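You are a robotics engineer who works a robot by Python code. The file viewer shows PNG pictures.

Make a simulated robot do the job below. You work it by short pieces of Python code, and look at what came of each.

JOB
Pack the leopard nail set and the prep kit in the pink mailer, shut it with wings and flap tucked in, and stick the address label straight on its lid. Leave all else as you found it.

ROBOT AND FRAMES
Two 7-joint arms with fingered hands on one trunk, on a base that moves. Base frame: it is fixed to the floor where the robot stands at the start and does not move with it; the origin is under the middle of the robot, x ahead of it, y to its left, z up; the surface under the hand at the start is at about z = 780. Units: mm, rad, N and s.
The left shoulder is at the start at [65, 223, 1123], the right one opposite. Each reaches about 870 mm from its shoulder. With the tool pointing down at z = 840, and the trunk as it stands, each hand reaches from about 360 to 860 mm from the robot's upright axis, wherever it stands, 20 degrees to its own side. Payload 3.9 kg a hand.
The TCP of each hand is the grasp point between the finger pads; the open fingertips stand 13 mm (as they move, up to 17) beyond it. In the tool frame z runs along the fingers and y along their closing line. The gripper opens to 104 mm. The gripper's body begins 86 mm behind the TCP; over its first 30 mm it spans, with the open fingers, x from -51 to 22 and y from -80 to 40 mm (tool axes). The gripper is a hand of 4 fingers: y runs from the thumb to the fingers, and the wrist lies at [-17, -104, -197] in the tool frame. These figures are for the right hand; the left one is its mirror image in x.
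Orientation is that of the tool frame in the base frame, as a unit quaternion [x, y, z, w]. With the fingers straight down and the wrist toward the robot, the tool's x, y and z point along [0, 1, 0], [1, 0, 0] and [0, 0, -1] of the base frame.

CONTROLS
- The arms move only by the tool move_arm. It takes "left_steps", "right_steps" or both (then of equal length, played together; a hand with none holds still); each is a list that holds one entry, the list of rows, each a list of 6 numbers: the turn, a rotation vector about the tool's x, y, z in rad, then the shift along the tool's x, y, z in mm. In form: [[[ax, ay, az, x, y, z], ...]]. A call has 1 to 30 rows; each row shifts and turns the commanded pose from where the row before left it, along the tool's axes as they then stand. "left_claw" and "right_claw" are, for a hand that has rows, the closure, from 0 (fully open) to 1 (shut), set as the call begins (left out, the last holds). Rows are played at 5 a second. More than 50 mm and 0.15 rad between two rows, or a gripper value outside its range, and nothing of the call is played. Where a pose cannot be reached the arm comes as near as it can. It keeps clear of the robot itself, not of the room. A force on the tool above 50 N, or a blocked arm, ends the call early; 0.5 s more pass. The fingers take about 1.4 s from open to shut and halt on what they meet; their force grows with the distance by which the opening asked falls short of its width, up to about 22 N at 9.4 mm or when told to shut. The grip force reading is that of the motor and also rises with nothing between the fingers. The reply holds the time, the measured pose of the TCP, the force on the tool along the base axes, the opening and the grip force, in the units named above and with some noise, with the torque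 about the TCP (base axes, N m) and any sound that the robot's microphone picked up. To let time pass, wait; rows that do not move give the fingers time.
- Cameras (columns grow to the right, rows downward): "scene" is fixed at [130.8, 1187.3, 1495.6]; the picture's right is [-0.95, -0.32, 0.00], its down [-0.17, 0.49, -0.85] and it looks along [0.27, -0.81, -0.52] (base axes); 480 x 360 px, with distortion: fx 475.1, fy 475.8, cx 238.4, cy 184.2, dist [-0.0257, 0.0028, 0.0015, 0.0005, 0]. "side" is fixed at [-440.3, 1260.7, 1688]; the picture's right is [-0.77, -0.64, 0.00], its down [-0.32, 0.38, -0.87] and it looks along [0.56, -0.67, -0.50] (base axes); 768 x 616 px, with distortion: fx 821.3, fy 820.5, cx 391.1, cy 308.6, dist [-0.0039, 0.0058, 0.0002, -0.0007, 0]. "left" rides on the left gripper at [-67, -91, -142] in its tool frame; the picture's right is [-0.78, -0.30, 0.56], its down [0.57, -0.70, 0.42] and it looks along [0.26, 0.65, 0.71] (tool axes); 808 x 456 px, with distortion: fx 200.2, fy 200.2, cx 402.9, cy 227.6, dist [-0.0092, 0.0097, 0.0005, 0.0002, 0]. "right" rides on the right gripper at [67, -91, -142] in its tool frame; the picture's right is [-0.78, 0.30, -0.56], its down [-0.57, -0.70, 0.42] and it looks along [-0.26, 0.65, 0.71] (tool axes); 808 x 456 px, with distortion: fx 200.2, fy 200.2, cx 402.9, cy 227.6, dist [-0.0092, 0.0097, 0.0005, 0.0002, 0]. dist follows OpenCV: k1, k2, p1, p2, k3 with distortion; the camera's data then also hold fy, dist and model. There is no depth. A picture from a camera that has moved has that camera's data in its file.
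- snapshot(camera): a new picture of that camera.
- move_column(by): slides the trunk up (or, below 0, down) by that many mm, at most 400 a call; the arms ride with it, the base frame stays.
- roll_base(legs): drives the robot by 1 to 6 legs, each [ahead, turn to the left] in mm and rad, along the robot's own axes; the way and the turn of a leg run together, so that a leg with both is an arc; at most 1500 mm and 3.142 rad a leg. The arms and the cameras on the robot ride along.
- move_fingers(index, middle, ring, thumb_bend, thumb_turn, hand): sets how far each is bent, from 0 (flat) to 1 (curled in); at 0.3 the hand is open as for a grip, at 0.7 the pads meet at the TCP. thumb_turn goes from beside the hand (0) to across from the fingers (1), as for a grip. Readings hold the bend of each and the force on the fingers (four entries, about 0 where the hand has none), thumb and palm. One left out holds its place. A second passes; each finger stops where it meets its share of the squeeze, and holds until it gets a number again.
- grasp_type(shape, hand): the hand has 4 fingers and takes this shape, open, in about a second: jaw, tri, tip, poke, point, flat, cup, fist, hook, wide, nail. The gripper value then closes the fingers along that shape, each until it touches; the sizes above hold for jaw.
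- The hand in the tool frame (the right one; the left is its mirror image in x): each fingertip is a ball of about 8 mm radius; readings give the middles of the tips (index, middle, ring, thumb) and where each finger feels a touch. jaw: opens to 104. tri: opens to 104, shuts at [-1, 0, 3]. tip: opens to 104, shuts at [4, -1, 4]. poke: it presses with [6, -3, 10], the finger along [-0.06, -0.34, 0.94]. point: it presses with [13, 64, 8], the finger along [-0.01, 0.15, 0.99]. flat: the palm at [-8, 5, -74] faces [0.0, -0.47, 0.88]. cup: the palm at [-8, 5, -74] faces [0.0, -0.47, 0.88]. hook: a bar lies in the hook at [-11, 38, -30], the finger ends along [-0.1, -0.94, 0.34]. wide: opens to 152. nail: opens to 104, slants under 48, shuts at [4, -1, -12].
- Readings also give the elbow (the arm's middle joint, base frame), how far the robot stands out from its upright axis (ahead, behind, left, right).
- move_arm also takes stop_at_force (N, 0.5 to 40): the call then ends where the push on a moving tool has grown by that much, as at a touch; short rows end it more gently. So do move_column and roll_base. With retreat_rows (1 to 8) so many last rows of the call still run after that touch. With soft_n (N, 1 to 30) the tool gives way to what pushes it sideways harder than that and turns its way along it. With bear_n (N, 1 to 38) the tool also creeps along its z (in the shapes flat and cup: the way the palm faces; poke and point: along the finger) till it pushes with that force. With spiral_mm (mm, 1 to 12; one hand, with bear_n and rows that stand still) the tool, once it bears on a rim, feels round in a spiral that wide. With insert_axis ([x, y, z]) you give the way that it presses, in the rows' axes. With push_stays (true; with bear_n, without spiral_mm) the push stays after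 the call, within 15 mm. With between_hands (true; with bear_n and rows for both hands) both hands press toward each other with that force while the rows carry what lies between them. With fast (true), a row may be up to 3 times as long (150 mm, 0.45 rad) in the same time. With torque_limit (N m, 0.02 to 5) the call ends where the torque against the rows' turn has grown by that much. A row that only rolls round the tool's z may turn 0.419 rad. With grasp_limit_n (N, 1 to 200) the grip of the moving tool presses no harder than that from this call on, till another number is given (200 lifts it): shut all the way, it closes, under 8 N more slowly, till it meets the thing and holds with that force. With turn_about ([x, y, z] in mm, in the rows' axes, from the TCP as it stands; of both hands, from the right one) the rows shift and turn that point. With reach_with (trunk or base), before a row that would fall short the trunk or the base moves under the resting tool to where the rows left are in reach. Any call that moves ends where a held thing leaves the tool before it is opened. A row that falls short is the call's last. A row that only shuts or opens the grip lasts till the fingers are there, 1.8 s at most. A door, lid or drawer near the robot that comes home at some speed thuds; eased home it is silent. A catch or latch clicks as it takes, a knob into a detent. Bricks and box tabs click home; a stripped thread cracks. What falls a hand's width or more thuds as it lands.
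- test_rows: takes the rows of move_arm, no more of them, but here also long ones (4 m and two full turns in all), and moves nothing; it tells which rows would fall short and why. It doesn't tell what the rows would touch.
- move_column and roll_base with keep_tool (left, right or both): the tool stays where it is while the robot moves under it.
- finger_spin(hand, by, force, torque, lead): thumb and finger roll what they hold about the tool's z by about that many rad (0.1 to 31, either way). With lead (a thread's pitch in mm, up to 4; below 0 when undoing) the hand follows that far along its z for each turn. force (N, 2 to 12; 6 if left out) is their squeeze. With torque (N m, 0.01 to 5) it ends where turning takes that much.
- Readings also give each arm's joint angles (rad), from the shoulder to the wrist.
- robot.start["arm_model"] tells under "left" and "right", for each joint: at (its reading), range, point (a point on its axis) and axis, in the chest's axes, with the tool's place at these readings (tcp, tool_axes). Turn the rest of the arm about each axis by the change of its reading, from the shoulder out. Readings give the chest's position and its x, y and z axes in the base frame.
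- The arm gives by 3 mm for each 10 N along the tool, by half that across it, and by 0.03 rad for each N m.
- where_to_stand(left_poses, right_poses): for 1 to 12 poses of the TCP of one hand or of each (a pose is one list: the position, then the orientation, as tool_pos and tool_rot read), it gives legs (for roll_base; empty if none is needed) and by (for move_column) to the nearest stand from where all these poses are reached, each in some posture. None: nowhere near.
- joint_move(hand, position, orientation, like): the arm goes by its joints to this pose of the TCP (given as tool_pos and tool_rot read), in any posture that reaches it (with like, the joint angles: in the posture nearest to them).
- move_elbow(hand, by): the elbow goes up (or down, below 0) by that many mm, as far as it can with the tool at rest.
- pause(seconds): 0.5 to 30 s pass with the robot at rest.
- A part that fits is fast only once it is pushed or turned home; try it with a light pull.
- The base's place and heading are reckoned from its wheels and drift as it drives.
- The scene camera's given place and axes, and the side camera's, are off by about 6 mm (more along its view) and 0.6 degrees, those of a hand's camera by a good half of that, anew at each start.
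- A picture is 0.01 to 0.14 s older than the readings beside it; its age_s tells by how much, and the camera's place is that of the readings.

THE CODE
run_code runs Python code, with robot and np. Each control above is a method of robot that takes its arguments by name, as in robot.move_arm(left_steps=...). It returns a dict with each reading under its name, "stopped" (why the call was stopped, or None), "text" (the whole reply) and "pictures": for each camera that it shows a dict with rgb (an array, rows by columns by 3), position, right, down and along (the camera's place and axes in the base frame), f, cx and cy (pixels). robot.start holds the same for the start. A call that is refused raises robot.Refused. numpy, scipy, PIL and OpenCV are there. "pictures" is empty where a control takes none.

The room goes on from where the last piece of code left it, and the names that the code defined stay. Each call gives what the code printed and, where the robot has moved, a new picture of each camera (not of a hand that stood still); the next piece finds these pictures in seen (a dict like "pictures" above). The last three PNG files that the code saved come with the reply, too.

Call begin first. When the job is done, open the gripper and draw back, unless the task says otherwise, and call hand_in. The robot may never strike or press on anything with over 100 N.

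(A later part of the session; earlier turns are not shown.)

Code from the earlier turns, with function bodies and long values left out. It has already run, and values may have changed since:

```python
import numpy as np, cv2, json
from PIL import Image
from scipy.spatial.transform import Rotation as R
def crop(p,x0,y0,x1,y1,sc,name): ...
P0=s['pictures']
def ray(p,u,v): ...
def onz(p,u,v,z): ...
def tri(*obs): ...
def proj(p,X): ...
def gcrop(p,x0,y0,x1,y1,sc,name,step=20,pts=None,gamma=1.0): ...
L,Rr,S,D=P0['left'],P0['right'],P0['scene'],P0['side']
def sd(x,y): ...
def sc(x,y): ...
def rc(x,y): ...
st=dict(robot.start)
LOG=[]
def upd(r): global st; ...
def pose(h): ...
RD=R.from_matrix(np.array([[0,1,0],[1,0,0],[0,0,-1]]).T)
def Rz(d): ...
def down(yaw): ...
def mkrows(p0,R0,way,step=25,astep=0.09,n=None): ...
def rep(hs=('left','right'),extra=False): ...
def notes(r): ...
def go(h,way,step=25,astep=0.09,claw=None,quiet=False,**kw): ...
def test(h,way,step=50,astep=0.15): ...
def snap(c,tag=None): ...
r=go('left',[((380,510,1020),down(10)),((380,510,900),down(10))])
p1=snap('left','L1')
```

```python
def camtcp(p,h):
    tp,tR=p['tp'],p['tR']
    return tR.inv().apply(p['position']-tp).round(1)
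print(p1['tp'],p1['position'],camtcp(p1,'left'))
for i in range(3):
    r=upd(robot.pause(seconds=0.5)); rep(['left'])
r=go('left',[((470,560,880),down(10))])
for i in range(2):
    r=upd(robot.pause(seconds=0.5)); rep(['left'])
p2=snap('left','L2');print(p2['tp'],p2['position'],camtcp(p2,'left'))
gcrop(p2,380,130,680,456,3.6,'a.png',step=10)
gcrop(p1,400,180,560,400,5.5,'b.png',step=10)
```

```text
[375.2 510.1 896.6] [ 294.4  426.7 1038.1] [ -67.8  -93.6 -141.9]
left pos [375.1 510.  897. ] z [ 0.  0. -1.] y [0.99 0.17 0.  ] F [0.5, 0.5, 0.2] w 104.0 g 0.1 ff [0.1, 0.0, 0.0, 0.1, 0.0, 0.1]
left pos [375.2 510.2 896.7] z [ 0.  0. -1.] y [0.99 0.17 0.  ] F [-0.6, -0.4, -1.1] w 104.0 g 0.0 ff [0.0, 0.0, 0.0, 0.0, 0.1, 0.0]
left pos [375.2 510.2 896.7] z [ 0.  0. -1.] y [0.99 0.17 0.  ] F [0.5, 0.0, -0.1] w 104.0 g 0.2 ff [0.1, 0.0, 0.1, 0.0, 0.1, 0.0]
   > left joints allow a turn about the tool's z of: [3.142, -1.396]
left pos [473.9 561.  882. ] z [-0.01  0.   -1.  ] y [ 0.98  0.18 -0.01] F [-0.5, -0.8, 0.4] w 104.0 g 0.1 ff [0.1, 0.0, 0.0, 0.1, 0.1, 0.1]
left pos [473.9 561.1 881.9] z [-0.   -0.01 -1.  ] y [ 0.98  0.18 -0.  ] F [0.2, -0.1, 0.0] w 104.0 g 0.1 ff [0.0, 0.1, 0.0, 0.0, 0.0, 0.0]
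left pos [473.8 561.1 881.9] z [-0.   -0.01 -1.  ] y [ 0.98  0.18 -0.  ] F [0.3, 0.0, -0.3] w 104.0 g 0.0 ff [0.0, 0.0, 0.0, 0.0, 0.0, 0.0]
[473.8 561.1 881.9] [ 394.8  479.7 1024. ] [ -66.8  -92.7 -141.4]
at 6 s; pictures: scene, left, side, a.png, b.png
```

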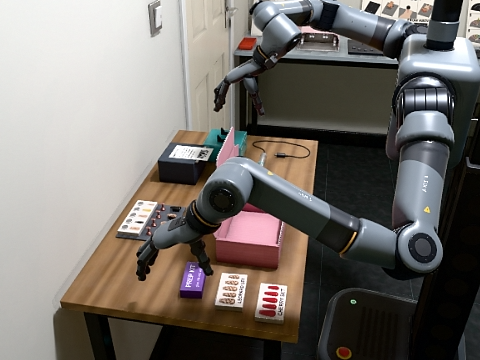

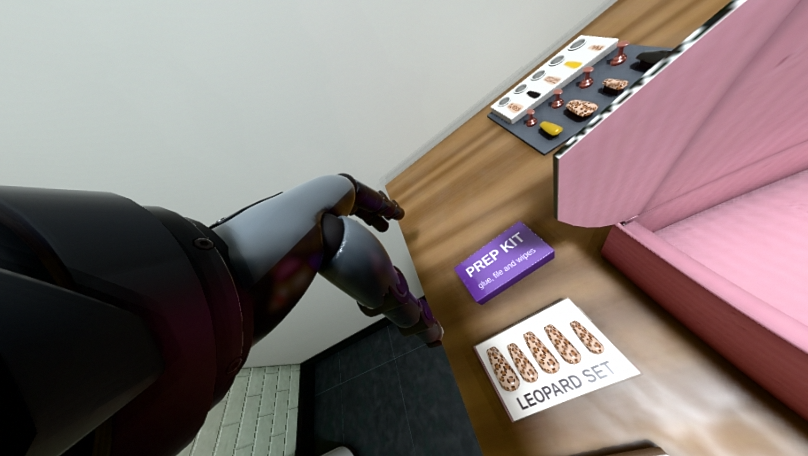

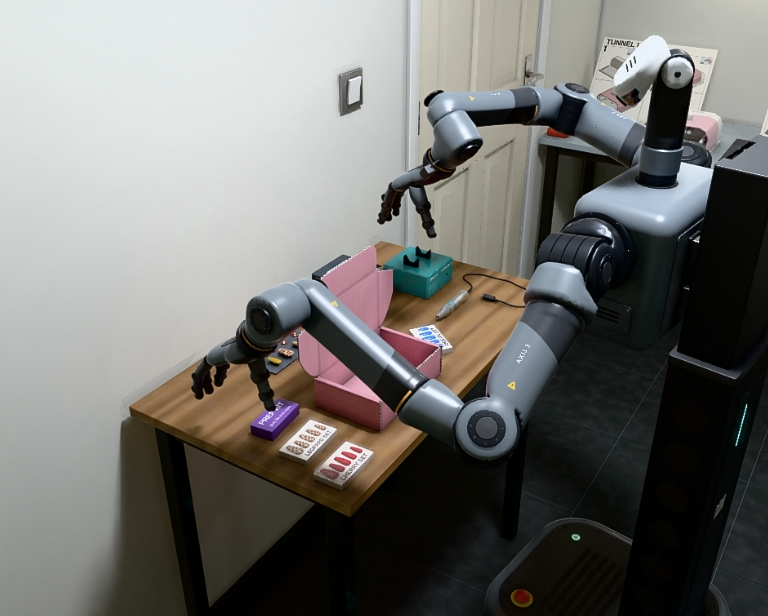

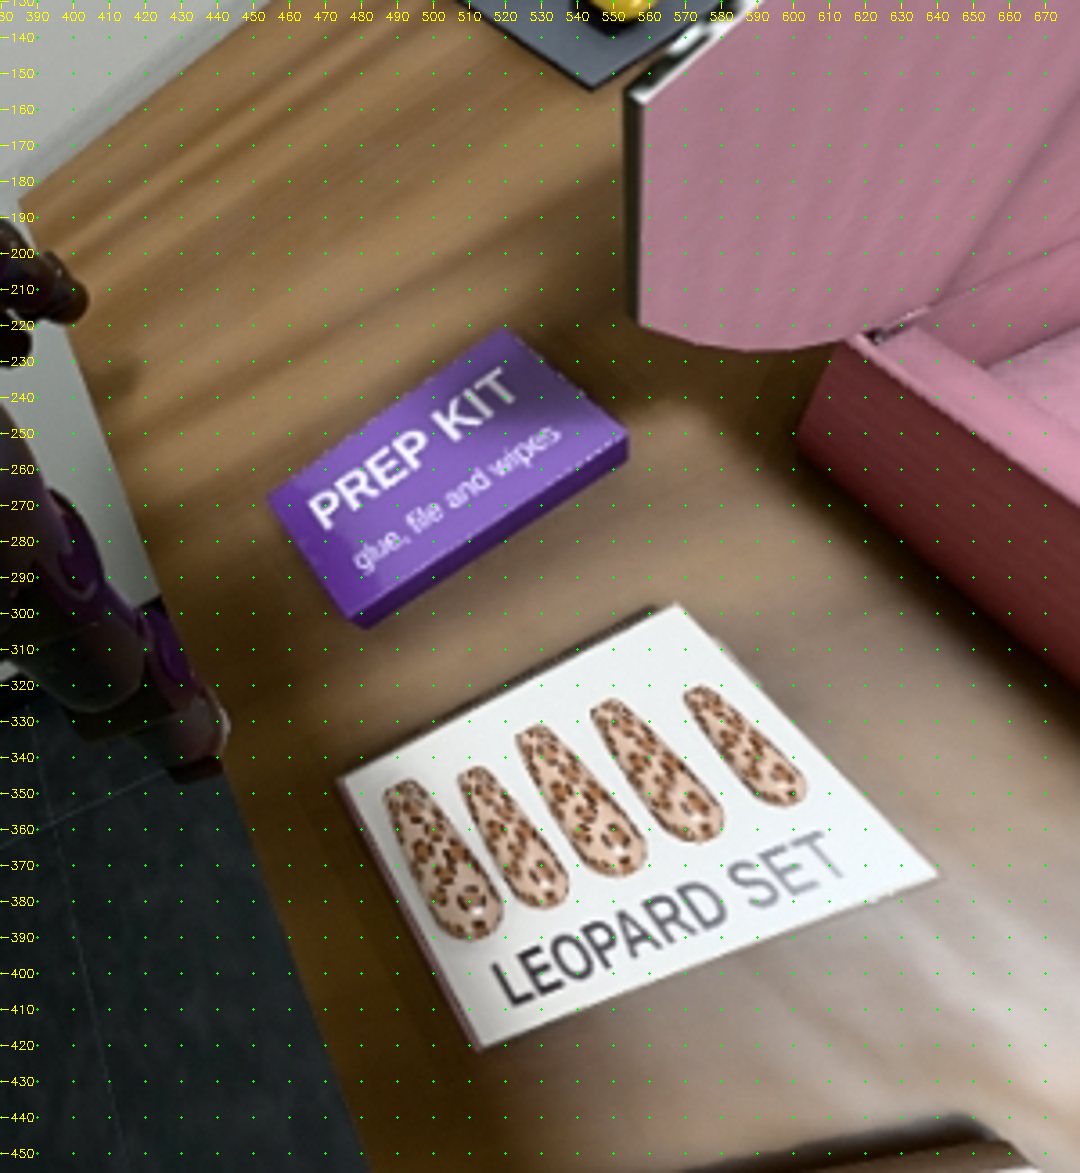

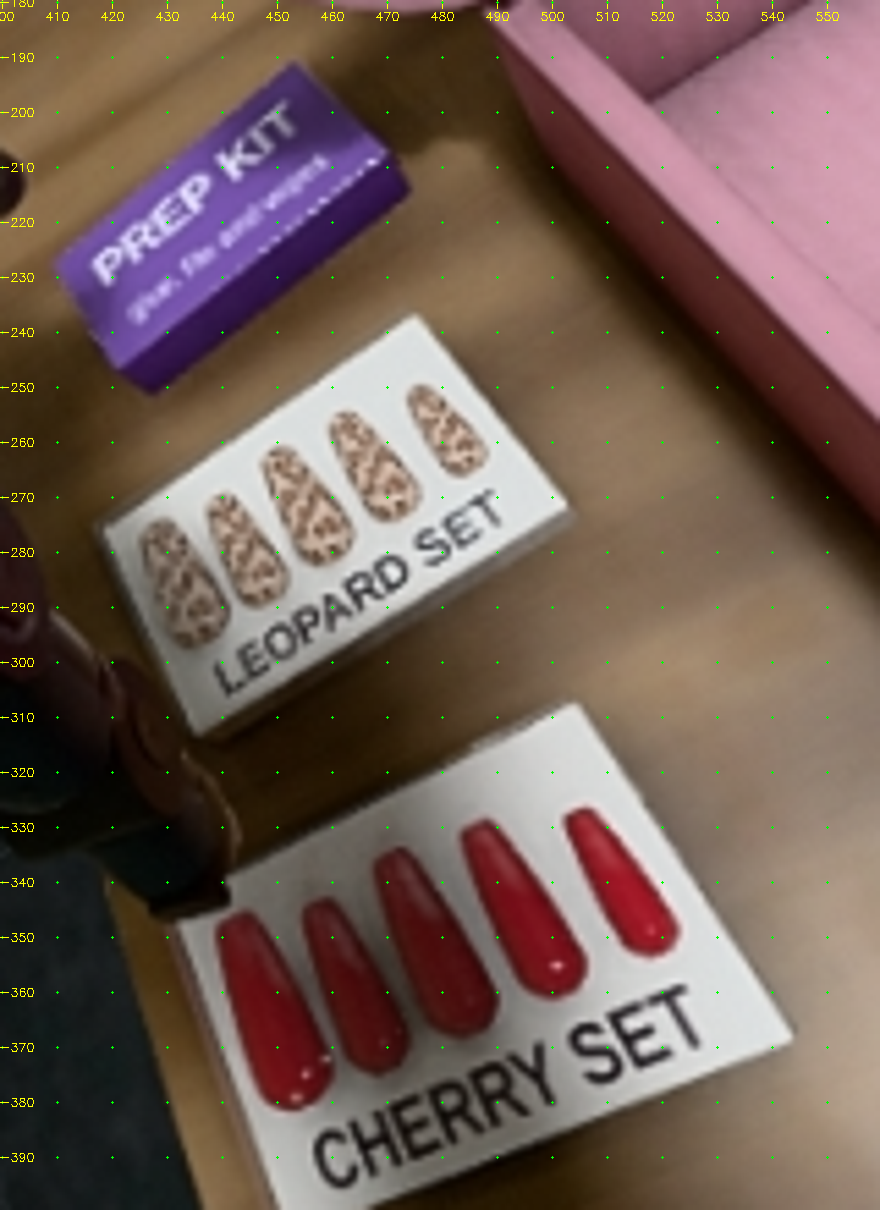

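```python
print('leo back right',tri((p1,475.2,236.6),(p2,567.5,297),(L,469.3,292.5)))
print('leo front right',tri((p1,503,271.5),(p2,640.5,372.7),(L,494,320.5)))
print('leo front left',tri((p1,435.5,313.5),(p2,513.5,421),(L,450,357.5)))
print('leo back left',tri((p1,418.5,276),(p2,474.5,346)))
print('kit back right',tri((p1,453.5,190.7),(p2,519.3,220)))
print('kit front right',tri((p1,470,207.5),(p2,554,250)))
print('kit front right bottom',tri((p1,474.3,214),(p2,554.3,257.5)))
print('kit front left',tri((p1,421,246.5),(p2,477.5,301)))
print('kit front left bottom',tri((p1,427.3,251.3),(p2,481.5,304.5)))
print('kit back left',tri((p1,409,227.5),(p2,453.3,267.7),(L,417,285.5)))
print('cherry', tri((p1,504.3,307.3),(L,498.3,348.3)),tri((p1,544,368.2),(L,531.5,391.8)))
print('wing tip',tri((p1,410,136),(p2,558,158),(L,423.5,251.5)))
print('wing pt2',tri((p1,435,173),(p2,557.5,220),(L,437,261.5)))
print('box back left top',tri((p1,487.5,181),(p2,615,224),(L,473,256.5)))
print('box back left floor',tri((p1,517.5,197.5),(p2,655,233),(L,488.5,264)))
print('box front left top',tri((p1,603,297),(L,552.5,343.5)))
print('box front left bottom',onz(p1,592,308.5,780),onz(p2,600.5,250.5,780))
```

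```text
leo back right (array([428. , 453.5, 790. ]), [1.0, 0.6, 0.8])
leo front right (array([372.8, 441.5, 789. ]), [0.9, 0.4, 0.7])
leo front left (array([352.8, 535.4, 790.5]), [1.4, 0.3, 1.5])
leo back left (array([407.3, 547.8, 790.2]), [0.7, 0.7])
kit back right (array([511.1, 453.4, 797.9]), [0.9, 0.9])
kit front right (array([467.2, 442.5, 799.2]), [0.7, 0.7])
kit front right bottom (array([466.2, 442.7, 781. ]), [0.3, 0.3])
kit front left (array([443.8, 527.5, 801.1]), [1.2, 1.2])
kit front left bottom (array([444. , 528.7, 779.9]), [0.7, 0.7])
kit back left (array([489. , 541.2, 797.6]), [1.5, 0.7, 1.0])
cherry (array([339.5, 459.4, 773.6]), [0.4, 0.4]) (array([281. , 449.7, 767.8]), [0.6, 0.6])
wing tip (array([449.8, 449.4, 950.3]), [0.7, 0.5, 0.4])
wing pt2 (array([450. , 450.7, 903.5]), [1.5, 2.0, 3.1])
box back left top (array([457.2, 409.6, 843.2]), [0.8, 1.0, 1.4])
box back left floor (array([443.8, 391.6, 817.2]), [7.0, 6.9, 5.1])
box front left top (array([317.7, 387.9, 839.4]), [0.7, 0.7])
box front left bottom [317.17630831 388.51374879 780.        ] [459.17844942 407.69561579 780.        ]
at 6 s; pictures: none, as the robot has not moved
```

```python
BY=8.6
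U=Rz(BY).apply([1,0,0]);V=Rz(BY).apply([0,1,0]);Z=np.array([0,0,1.])
BC=np.array([402.8,291.2,0])
def B(u,v,z): return BC+u*U+v*V+z*Z
def toB(p): 
    d=np.array(p,float)-BC; return np.stack([d@U,d@V,d@Z],-1).round(1)
leo=np.array([390.2,494.6,0]);ly=12.3
test('left',[(leo+[0,0,880],down(ly)),(leo+[0,0,797],down(ly)),(leo+[0,0,900],down(ly)),(B(-10,180,900),down(BY-90)),(B(-10,-35,900),down(BY-90)),(B(-10,-35,800),down(BY-90))])
r=go('left',[((430,530,880),down(ly)),(leo+Rz(ly).apply([0,-5,0])+[0,0,850],down(ly))],claw=0.3)
rep(['left'],True)
```

```text
every row is in reach
left fingertips at the last pose, as now bent (base frame): [[393.0, 195.0, 797.0], [416.0, 197.0, 796.0], [440.0, 201.0, 800.0], [388.0, 314.0, 799.0]]
   > left joints allow a turn about the tool's z of: [3.665, -1.222]
left pos [389.9 490.4 852.3] z [-0.  0. -1.] y [0.98 0.21 0.  ] F [0.2, 0.6, 0.1] w 75.1 g 0.1 ff [0.0, 0.1, 0.0, 0.0, 0.1, 0.0]
left pos [389.9 490.4 852.3] z [-0.  0. -1.] y [0.98 0.21 0.  ] F [0.2, 0.6, 0.1] w 75.1 g 0.1 ff [0.0, 0.1, 0.0, 0.0, 0.1, 0.0]
   tips [[-10.6, 44.0, 4.3], [11.5, 44.2, 4.1], [33.5, 45.3, 0.6], [0.2, -44.4, 2.8]] bend [0.42, 0.42, 0.42, 0.41, 0.99] q [-0.457, 0.658, 0.51, 2.306, 0.744, -1.358, 0.213] elbow [-31.5, 405.1, 922.2]
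at 8 s; pictures: scene, left, side
```

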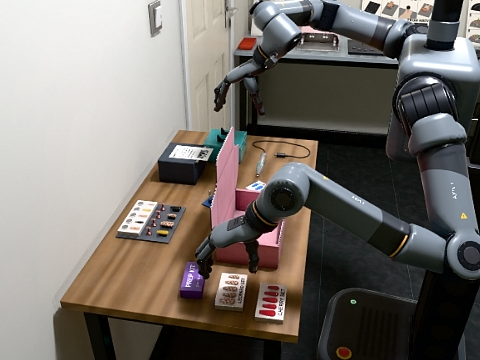

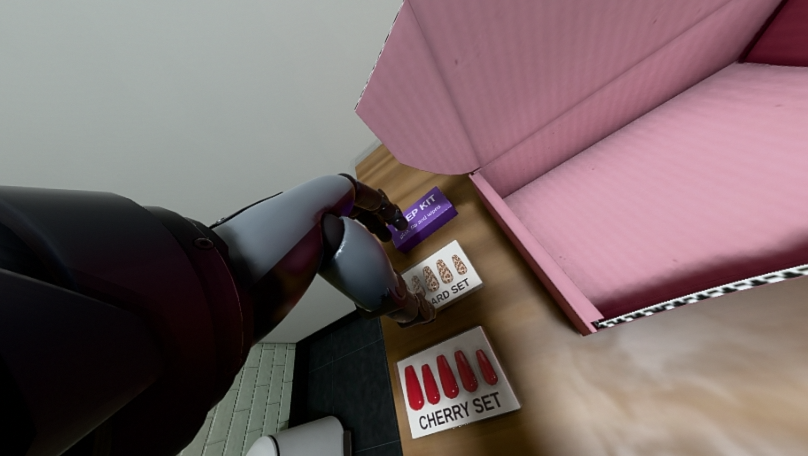

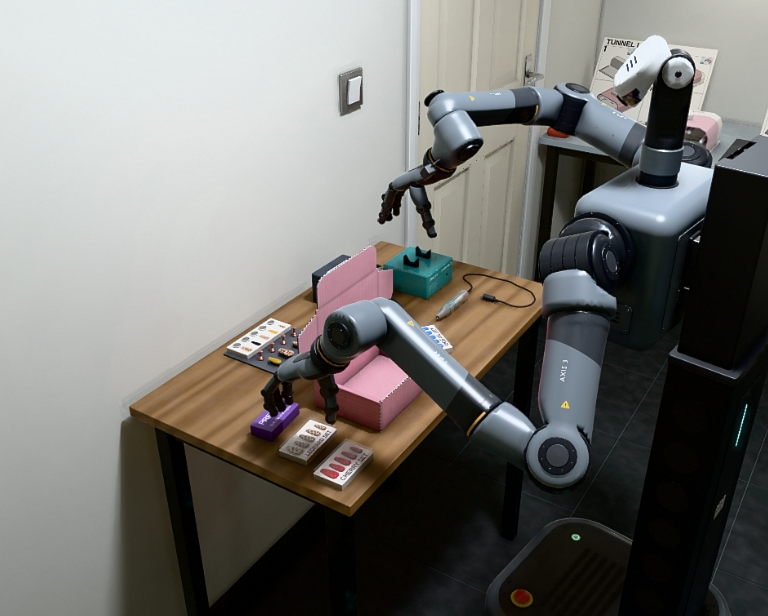

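```python
g=leo+Rz(ly).apply([0,-3,0])
r=go('left',[(g+[0,0,820],down(ly))])
p3=snap('left','L3')
r=go('left',[(g+[0,0,794.5],down(ly))],step=5,stop_at_force=3)
p4=snap('left','L4')
gcrop(p3,360,150,560,400,4.5,'a.png',step=10)
gcrop(p4,360,150,560,400,4.5,'b.png',step=10)
```

```text
> left joints allow a turn about the tool's z of: [3.665, -4.014]
left pos [392.5 492.6 818.5] z [-0.  0. -1.] y [ 0.98  0.21 -0.  ] F [0.1, 0.3, -0.1] w 75.1 g 0.1 ff [0.0, 0.1, 0.0, 0.0, 0.0, 0.0]
   > left_touch: [-, [11.0, 43.9, 14.0], -, -]
   > left joints allow a turn about the tool's z of: [3.665, -4.014]
   > stopped in row 3 (left hand): the force on the tool changed by as much as was asked; the commanded pose now lies on the row's line, as far along as the tool got
left pos [391.5 490.2 813.6] z [ 0. -0. -1.] y [0.98 0.22 0.  ] F [1.2, 0.3, 0.5] w 75.2 g 0.1 ff [0.0, 0.5, 0.1, 0.0, 0.1, 0.0]
STOPPED stopped in row 3 (left hand): the force on the tool changed by as much as was asked; the commanded pose now lies on the row's line, as far along as the tool got
at 10 s; pictures: scene, left, side, a.png, b.png
```

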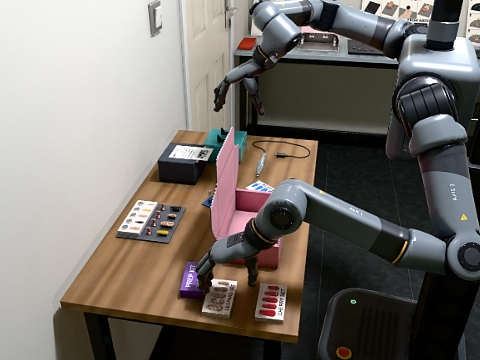

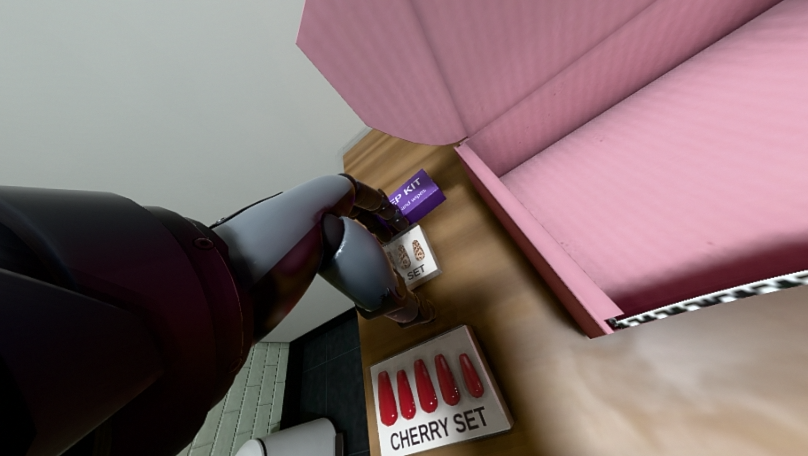

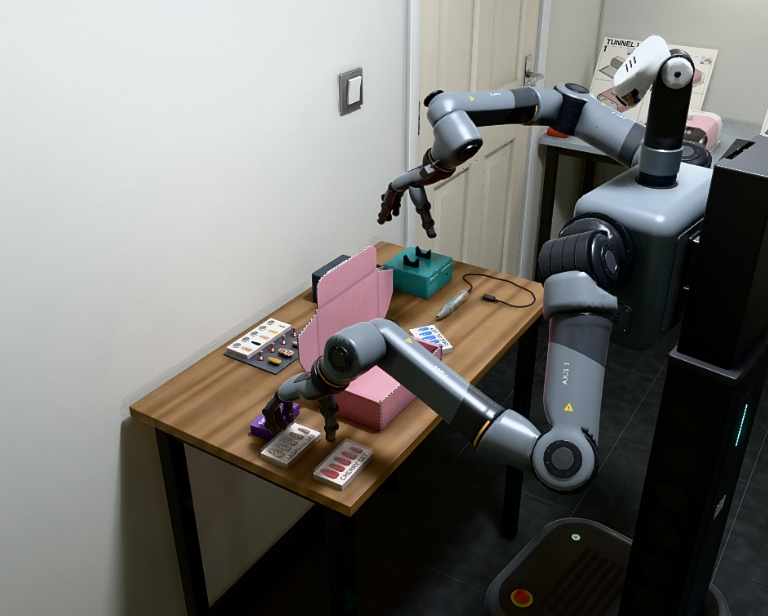

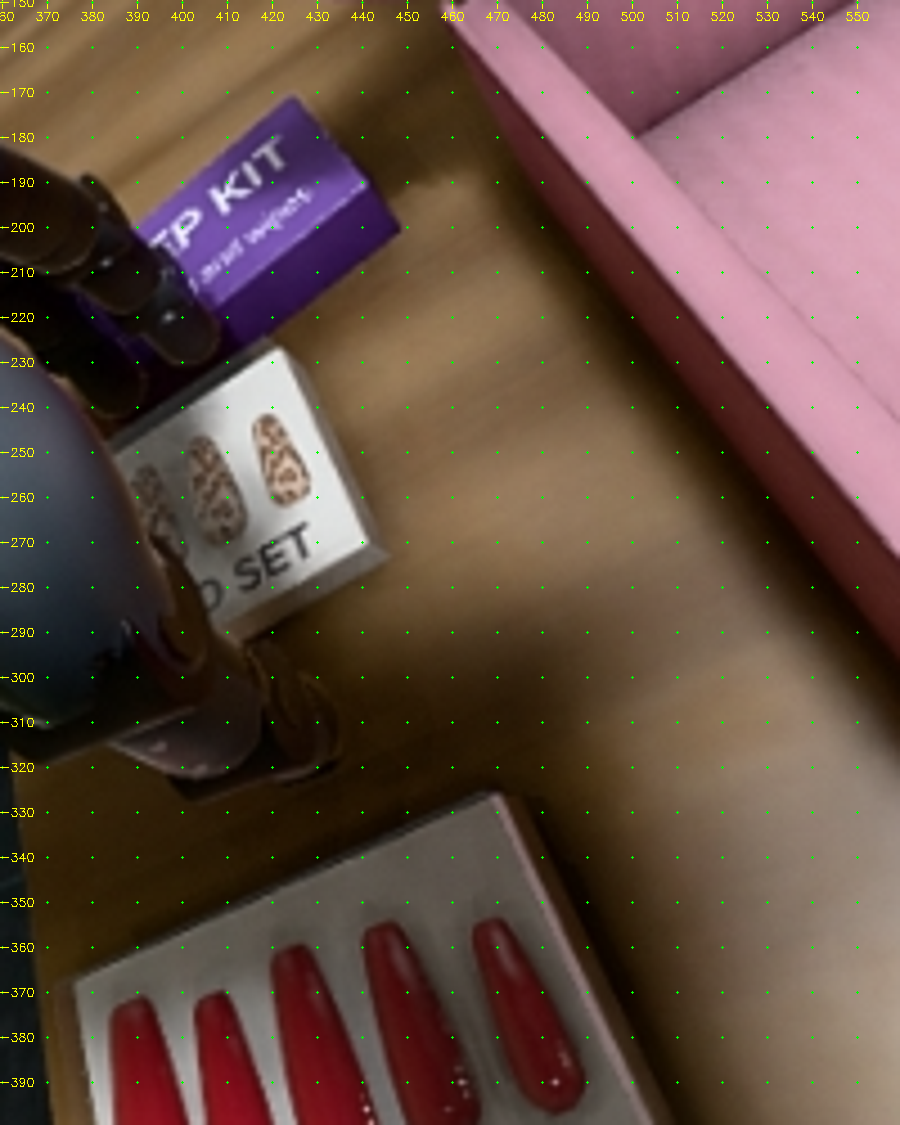

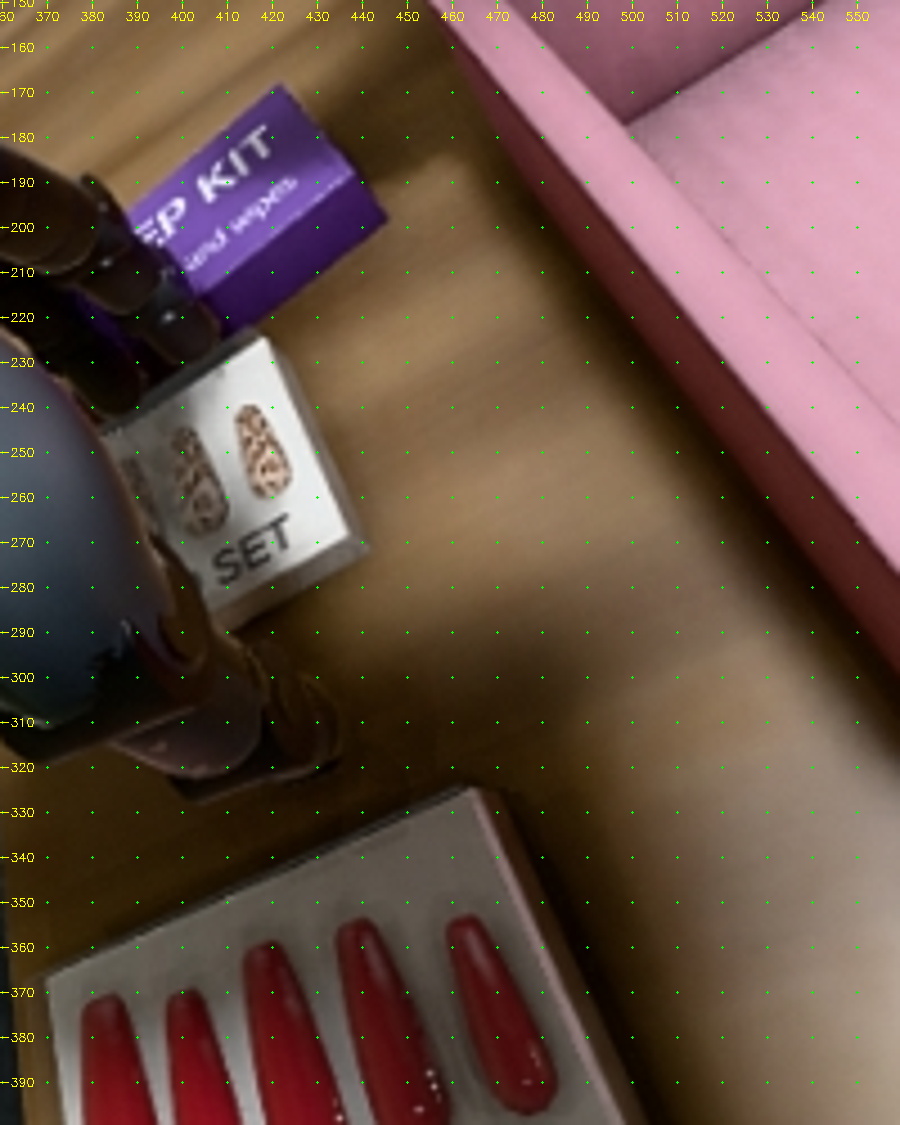

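```python
p,Q=pose('left')
r=go('left',[(p+[0,0,50],down(ly))],step=12)
r=go('left',[((400,545,885),down(10))])
p5=snap('left','L5')
r=go('left',[((470,580,880),down(10))])
p6=snap('left','L6')
gcrop(p5,380,170,560,400,5,'a.png',step=10)
gcrop(p6,420,190,640,430,5,'b.png',step=10)
```

```text
> left joints allow a turn about the tool's z of: [3.665, -1.222]
left pos [389.8 490.3 860.6] z [ 0. -0. -1.] y [0.98 0.22 0.  ] F [0.6, -0.8, 0.0] w 75.2 g 0.0 ff [0.0, 0.0, 0.0, 0.1, 0.1, 0.0]
   > left joints allow a turn about the tool's z of: [3.316, -1.396]
left pos [402.  546.4 884.5] z [-0.  0. -1.] y [ 0.99  0.17 -0.  ] F [-0.2, -0.2, -0.1] w 75.2 g 0.0 ff [0.1, 0.0, 0.0, 0.0, 0.0, 0.0]
   > left joints allow a turn about the tool's z of: [2.967, -1.571]
left pos [468.8 577.3 881.2] z [-0.  0. -1.] y [0.98 0.17 0.  ] F [-0.9, -0.3, -0.1] w 75.2 g 0.1 ff [0.1, 0.0, 0.0, 0.0, 0.0, 0.0]
at 13 s; pictures: scene, left, side, a.png, b.png
```

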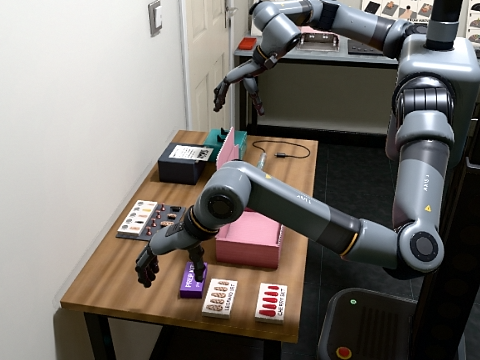

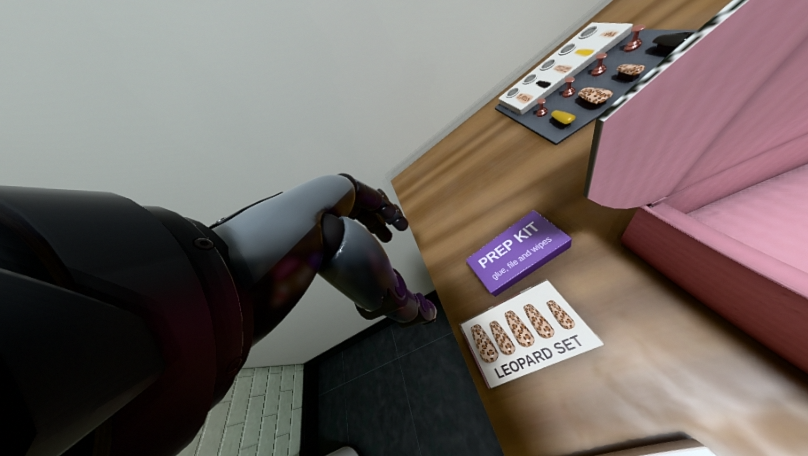

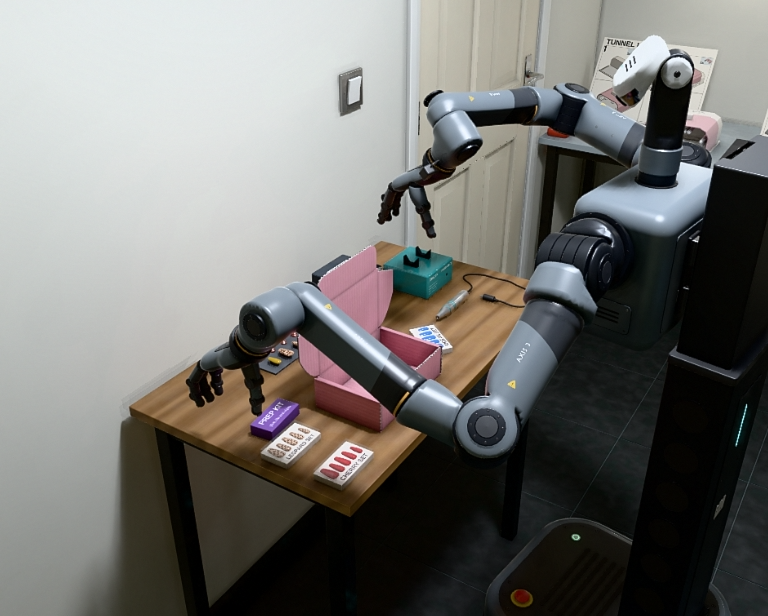

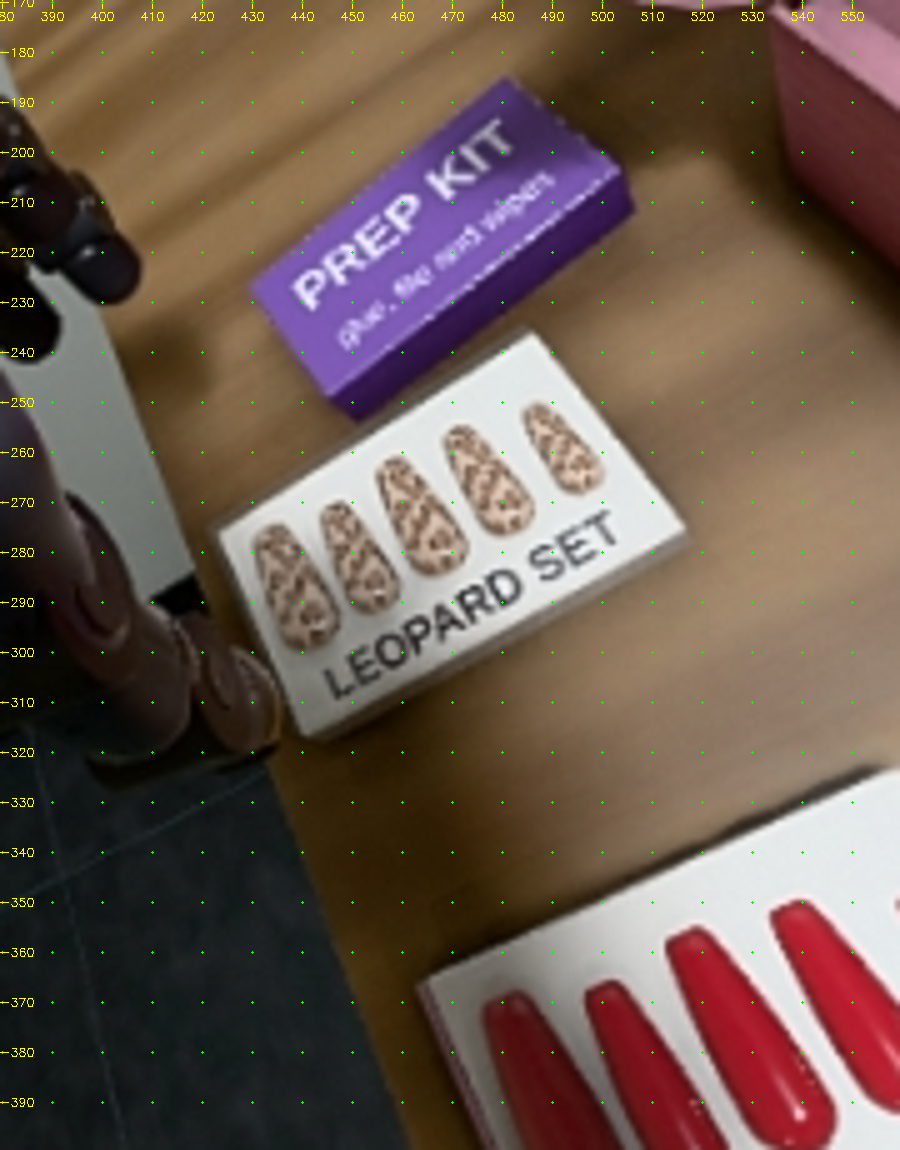

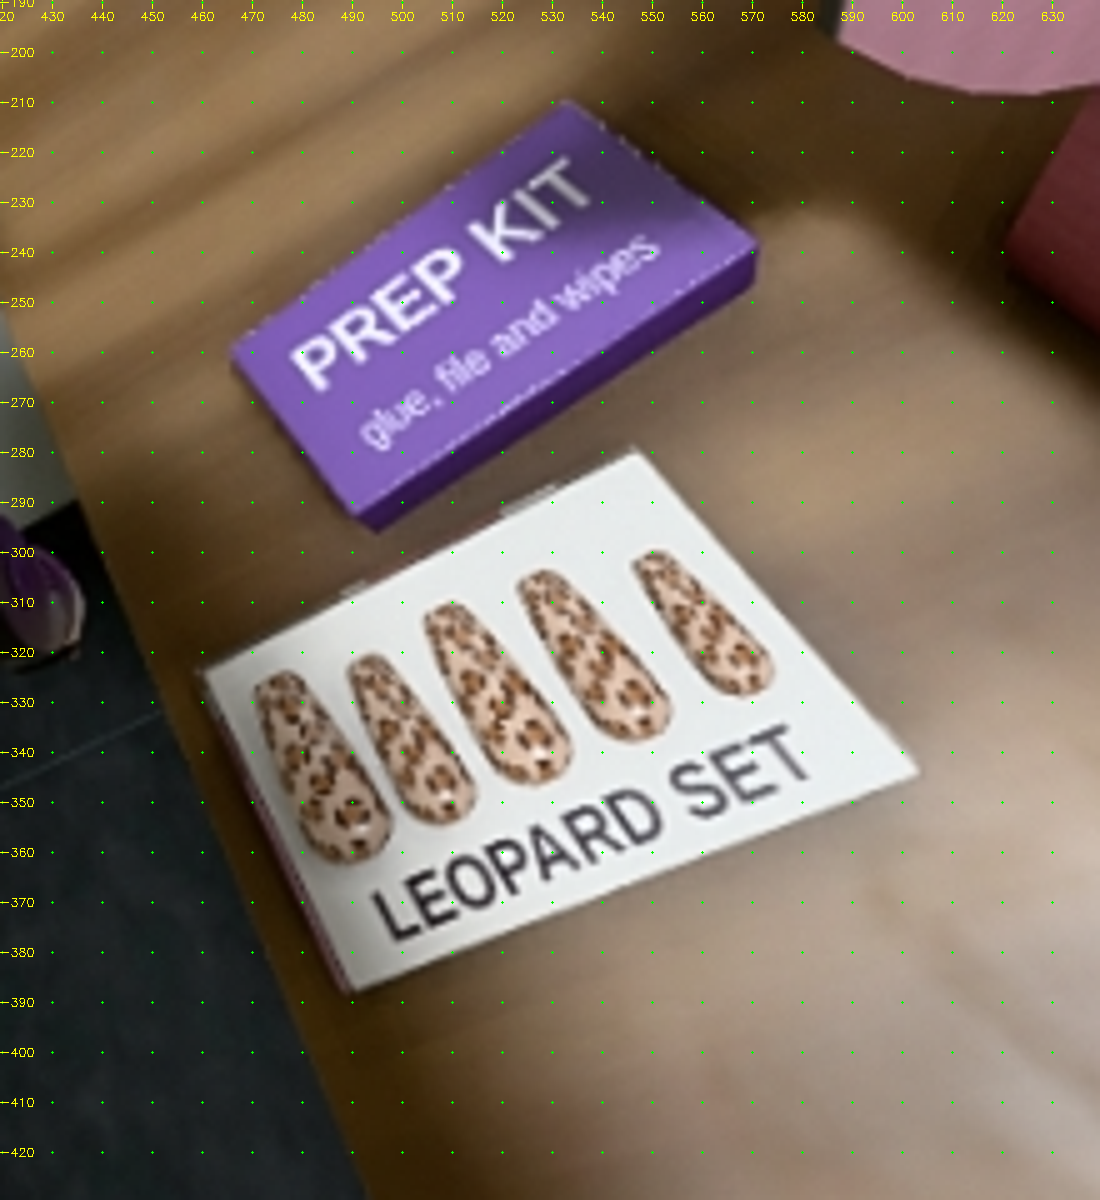

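```python
c=[tri((p5,485.7,236),(p6,547,279.7)),tri((p5,517,275.3),(p6,603.7,344)),tri((p5,440.5,317),(p6,490,388.3)),tri((p5,423,276.5),(p6,460.5,324.3))]
for x in c: print(x)
leo=np.mean([x[0] for x in c],0);print(leo)
d=(c[0][0]-c[3][0])+(c[1][0]-c[2][0]);print(np.degrees(np.arctan2(d[0],-d[1])))
k=[tri((p5,480.7,184.3),(p6,532.7,209)),tri((p5,504,203.5),(p6,571.5,238.3)),tri((p5,445.3,249),(p6,489.7,292)),tri((p5,429,227),(p6,465.3,260.5))]
for x in k: print(x)
kit=np.mean([x[0] for x in k],0);print(kit)
d=(k[0][0]-k[3][0])+(k[1][0]-k[2][0]);print(np.degrees(np.arctan2(d[0],-d[1])))
print(tri((p5,506.7,211.7),(p6,570.5,246.5)),tri((p5,450.7,254),(p6,495,296.3)))
print('table edge',onz(p5,440,336,780),onz(p5,412,268,780),onz(p6,480,392,780),onz(p6,440,298,780))
```

```text
(array([442.4, 477.2, 793.4]), [0.5, 0.5])
(array([388.1, 467.3, 788.8]), [0.4, 0.4])
(array([371.8, 562.3, 791.8]), [0.5, 0.5])
(array([426.5, 571.5, 791.9]), [1.0, 1.0])
[407.2   519.575 791.475]
9.653634459450428
(array([512.9, 452.8, 799.3]), [0.2, 0.2])
(array([468.7, 441.6, 799.2]), [0.2, 0.2])
(array([446.9, 529. , 797.7]), [0.4, 0.4])
(array([485.4, 539.1, 804.9]), [0.3, 0.3])
[478.475 490.625 800.275]
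15.845144734396822
(array([468.1, 442.2, 780.2]), [0.2, 0.2]) (array([444.6, 528. , 783.1]), [0.7, 0.7])
table edge [354.49924543 574.49596195 780.        ] [450.68045786 592.25046703 780.        ] [369.38502276 575.56767845 780.        ] [463.19278403 590.13895746 780.        ]
at 13 s; pictures: none, as the robot has not moved
```

```python
ly=9.8
leo=np.array([407.2,519.6,0])
def goc(h,p,Q,tol=1.0,n=2,**kw):
    r=go(h,[(p,Q)],quiet=True,**kw)
    for i in range(n):
        if r['stopped'] or np.linalg.norm(pose(h)[0]-p)<tol: break
        r=go(h,[(p,Q)],quiet=True,**kw)
    notes(r);rep([h]); return r
g=leo+Rz(ly).apply([0,28,0])
goc('left',g+[0,0,850],down(ly))
goc('left',g+[0,0,822],down(ly),step=10)
p7=snap('left','L7')
pts=[list(x[0]) for x in c]+[list(x[0]) for x in k]
gcrop(p7,340,130,540,380,4.5,'a.png',step=10,pts=pts,gamma=0.7)
```

```text
> left joints allow a turn about the tool's z of: [3.316, -4.014]
left pos [402.1 547.  850.6] z [ 0.01  0.   -1.  ] y [0.98 0.17 0.01] F [0.0, 1.7, -0.2] w 75.2 g 0.1 ff [0.0, 0.1, 0.0, 0.0, 0.0, 0.1]
   > left joints allow a turn about the tool's z of: [3.316, -3.84]
left pos [402.9 547.6 820.8] z [ 0.  0. -1.] y [0.99 0.17 0.  ] F [0.4, 0.0, 0.1] w 75.2 g 0.0 ff [0.1, 0.0, 0.0, 0.1, 0.1, 0.0]
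at 17 s; pictures: scene, left, side, a.png
```

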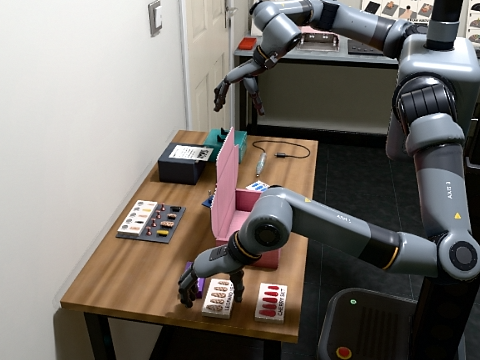

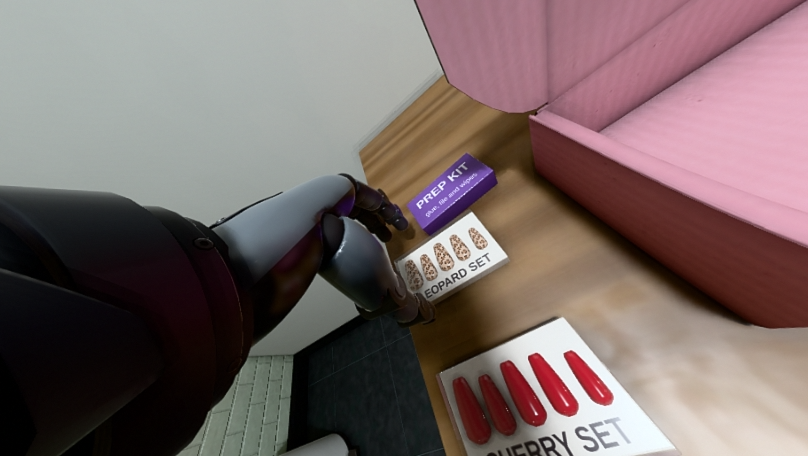

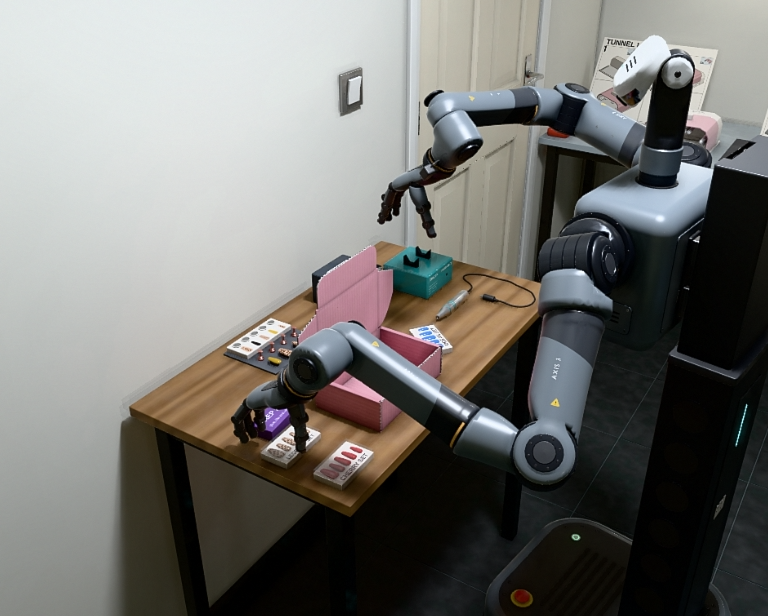

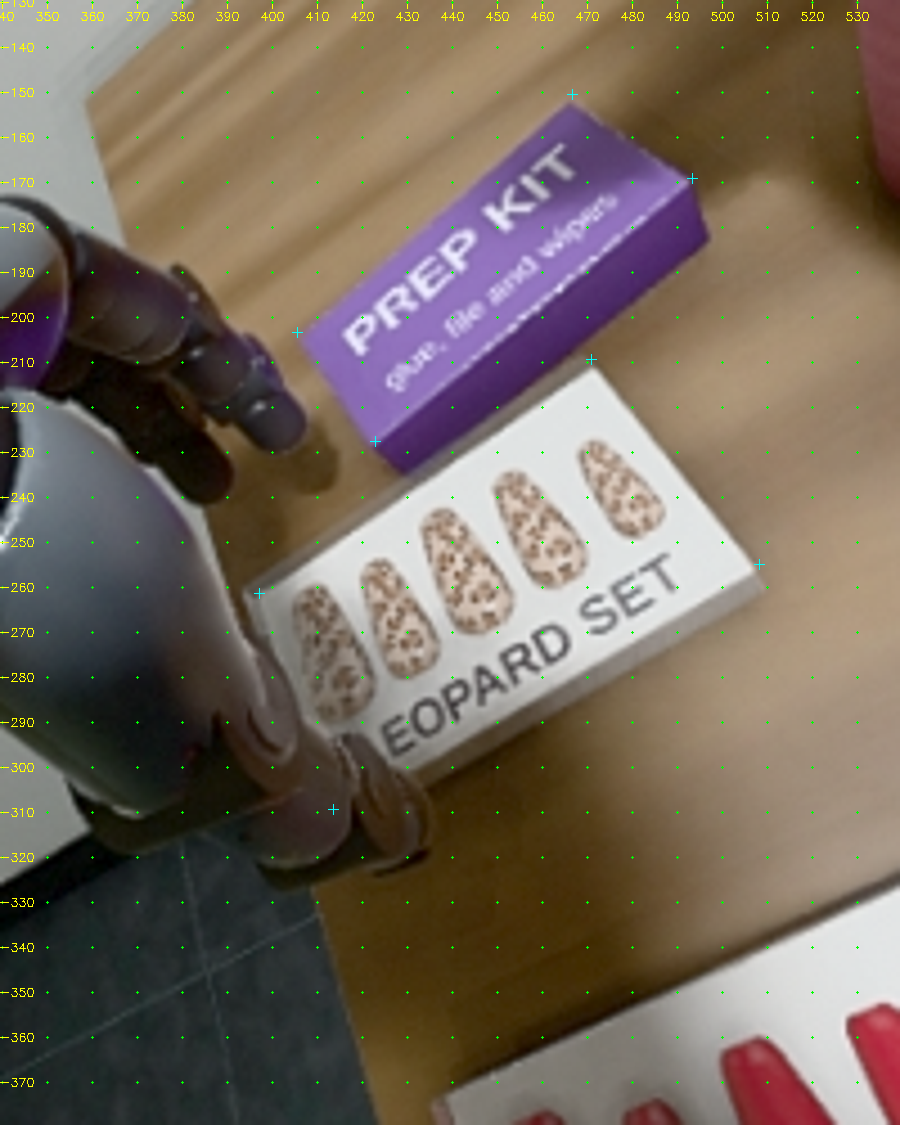

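```python
r=go('left',[(g+[0,0,796],down(ly))],step=5,stop_at_force=3)
def hold(h,claw=None,n=1,quiet=False,**kw):
    a={h+'_steps':[[[0,0,0,0,0,0]]*n]}
    if claw is not None: a[h+'_claw']=claw
    r=upd(robot.move_arm(**a,**kw))
    if not quiet: notes(r); rep([h],True)
    return r
if not r['stopped']:
    hold('left',1.0,grasp_limit_n=8)
    hold('left',n=3)
p8=snap('left','L8')
gcrop(p8,340,130,540,380,4.5,'a.png',step=10,gamma=0.7)
```

```text
> left joints allow a turn about the tool's z of: [3.316, -3.84]
left pos [403.5 546.5 794.4] z [ 0.  0. -1.] y [0.99 0.17 0.  ] F [0.2, 0.0, 1.0] w 75.2 g 0.1 ff [0.0, 0.1, 0.0, 0.0, 0.0, 0.1]
   > left_mean force: [-0.07, -0.11, 0.04]
   > left_touch: [[-9.1, 24.1, 3.9], [11.2, 23.6, 4.2], -, [-1.1, -31.9, 3.5]]
   > right_mean force: [0.05, -0.36, 0.04]
   > left joints allow a turn about the tool's z of: [3.316, -3.84]
left pos [403.5 546.5 794.8] z [ 0.  0. -1.] y [0.99 0.17 0.  ] F [-0.1, 0.1, 0.2] w 53.4 g 8.0 ff [1.1, 0.8, 0.0, 0.1, 2.2, 0.0]
   tips [[-9.6, 29.8, 4.9], [11.1, 30.5, 3.9], [31.8, 25.7, -0.3], [-0.3, -38.8, 3.7]] bend [0.52, 0.52, 0.56, 0.47, 0.99] q [-0.405, 0.672, 0.49, 2.042, 0.81, -1.203, 0.01] elbow [-17.2, 409.7, 916.4]
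   > left_mean force: [-0.12, -0.23, 0.11]
   > left_touch: [[-9.3, 23.9, 3.8], [11.4, 24.4, 4.1], -, [0.4, -32.1, 2.8]]
   > right_mean force: [-0.17, -0.14, -0.16]
   > left joints allow a turn about the tool's z of: [3.316, -3.84]
left pos [403.5 546.6 794.6] z [ 0.  0. -1.] y [0.99 0.17 0.  ] F [0.0, 0.3, 0.0] w 49.7 g 8.6 ff [4.2, 3.5, 0.0, 0.0, 7.8, 0.1]
   tips [[-9.2, 29.5, 3.9], [11.0, 29.2, 3.5], [32.0, 23.1, 0.2], [-0.3, -37.6, 3.4]] bend [0.53, 0.53, 0.58, 0.5, 1.0] q [-0.405, 0.672, 0.489, 2.042, 0.81, -1.203, 0.01] elbow [-17.2, 409.7, 916.4]
at 20 s; pictures: scene, left, side, a.png
```

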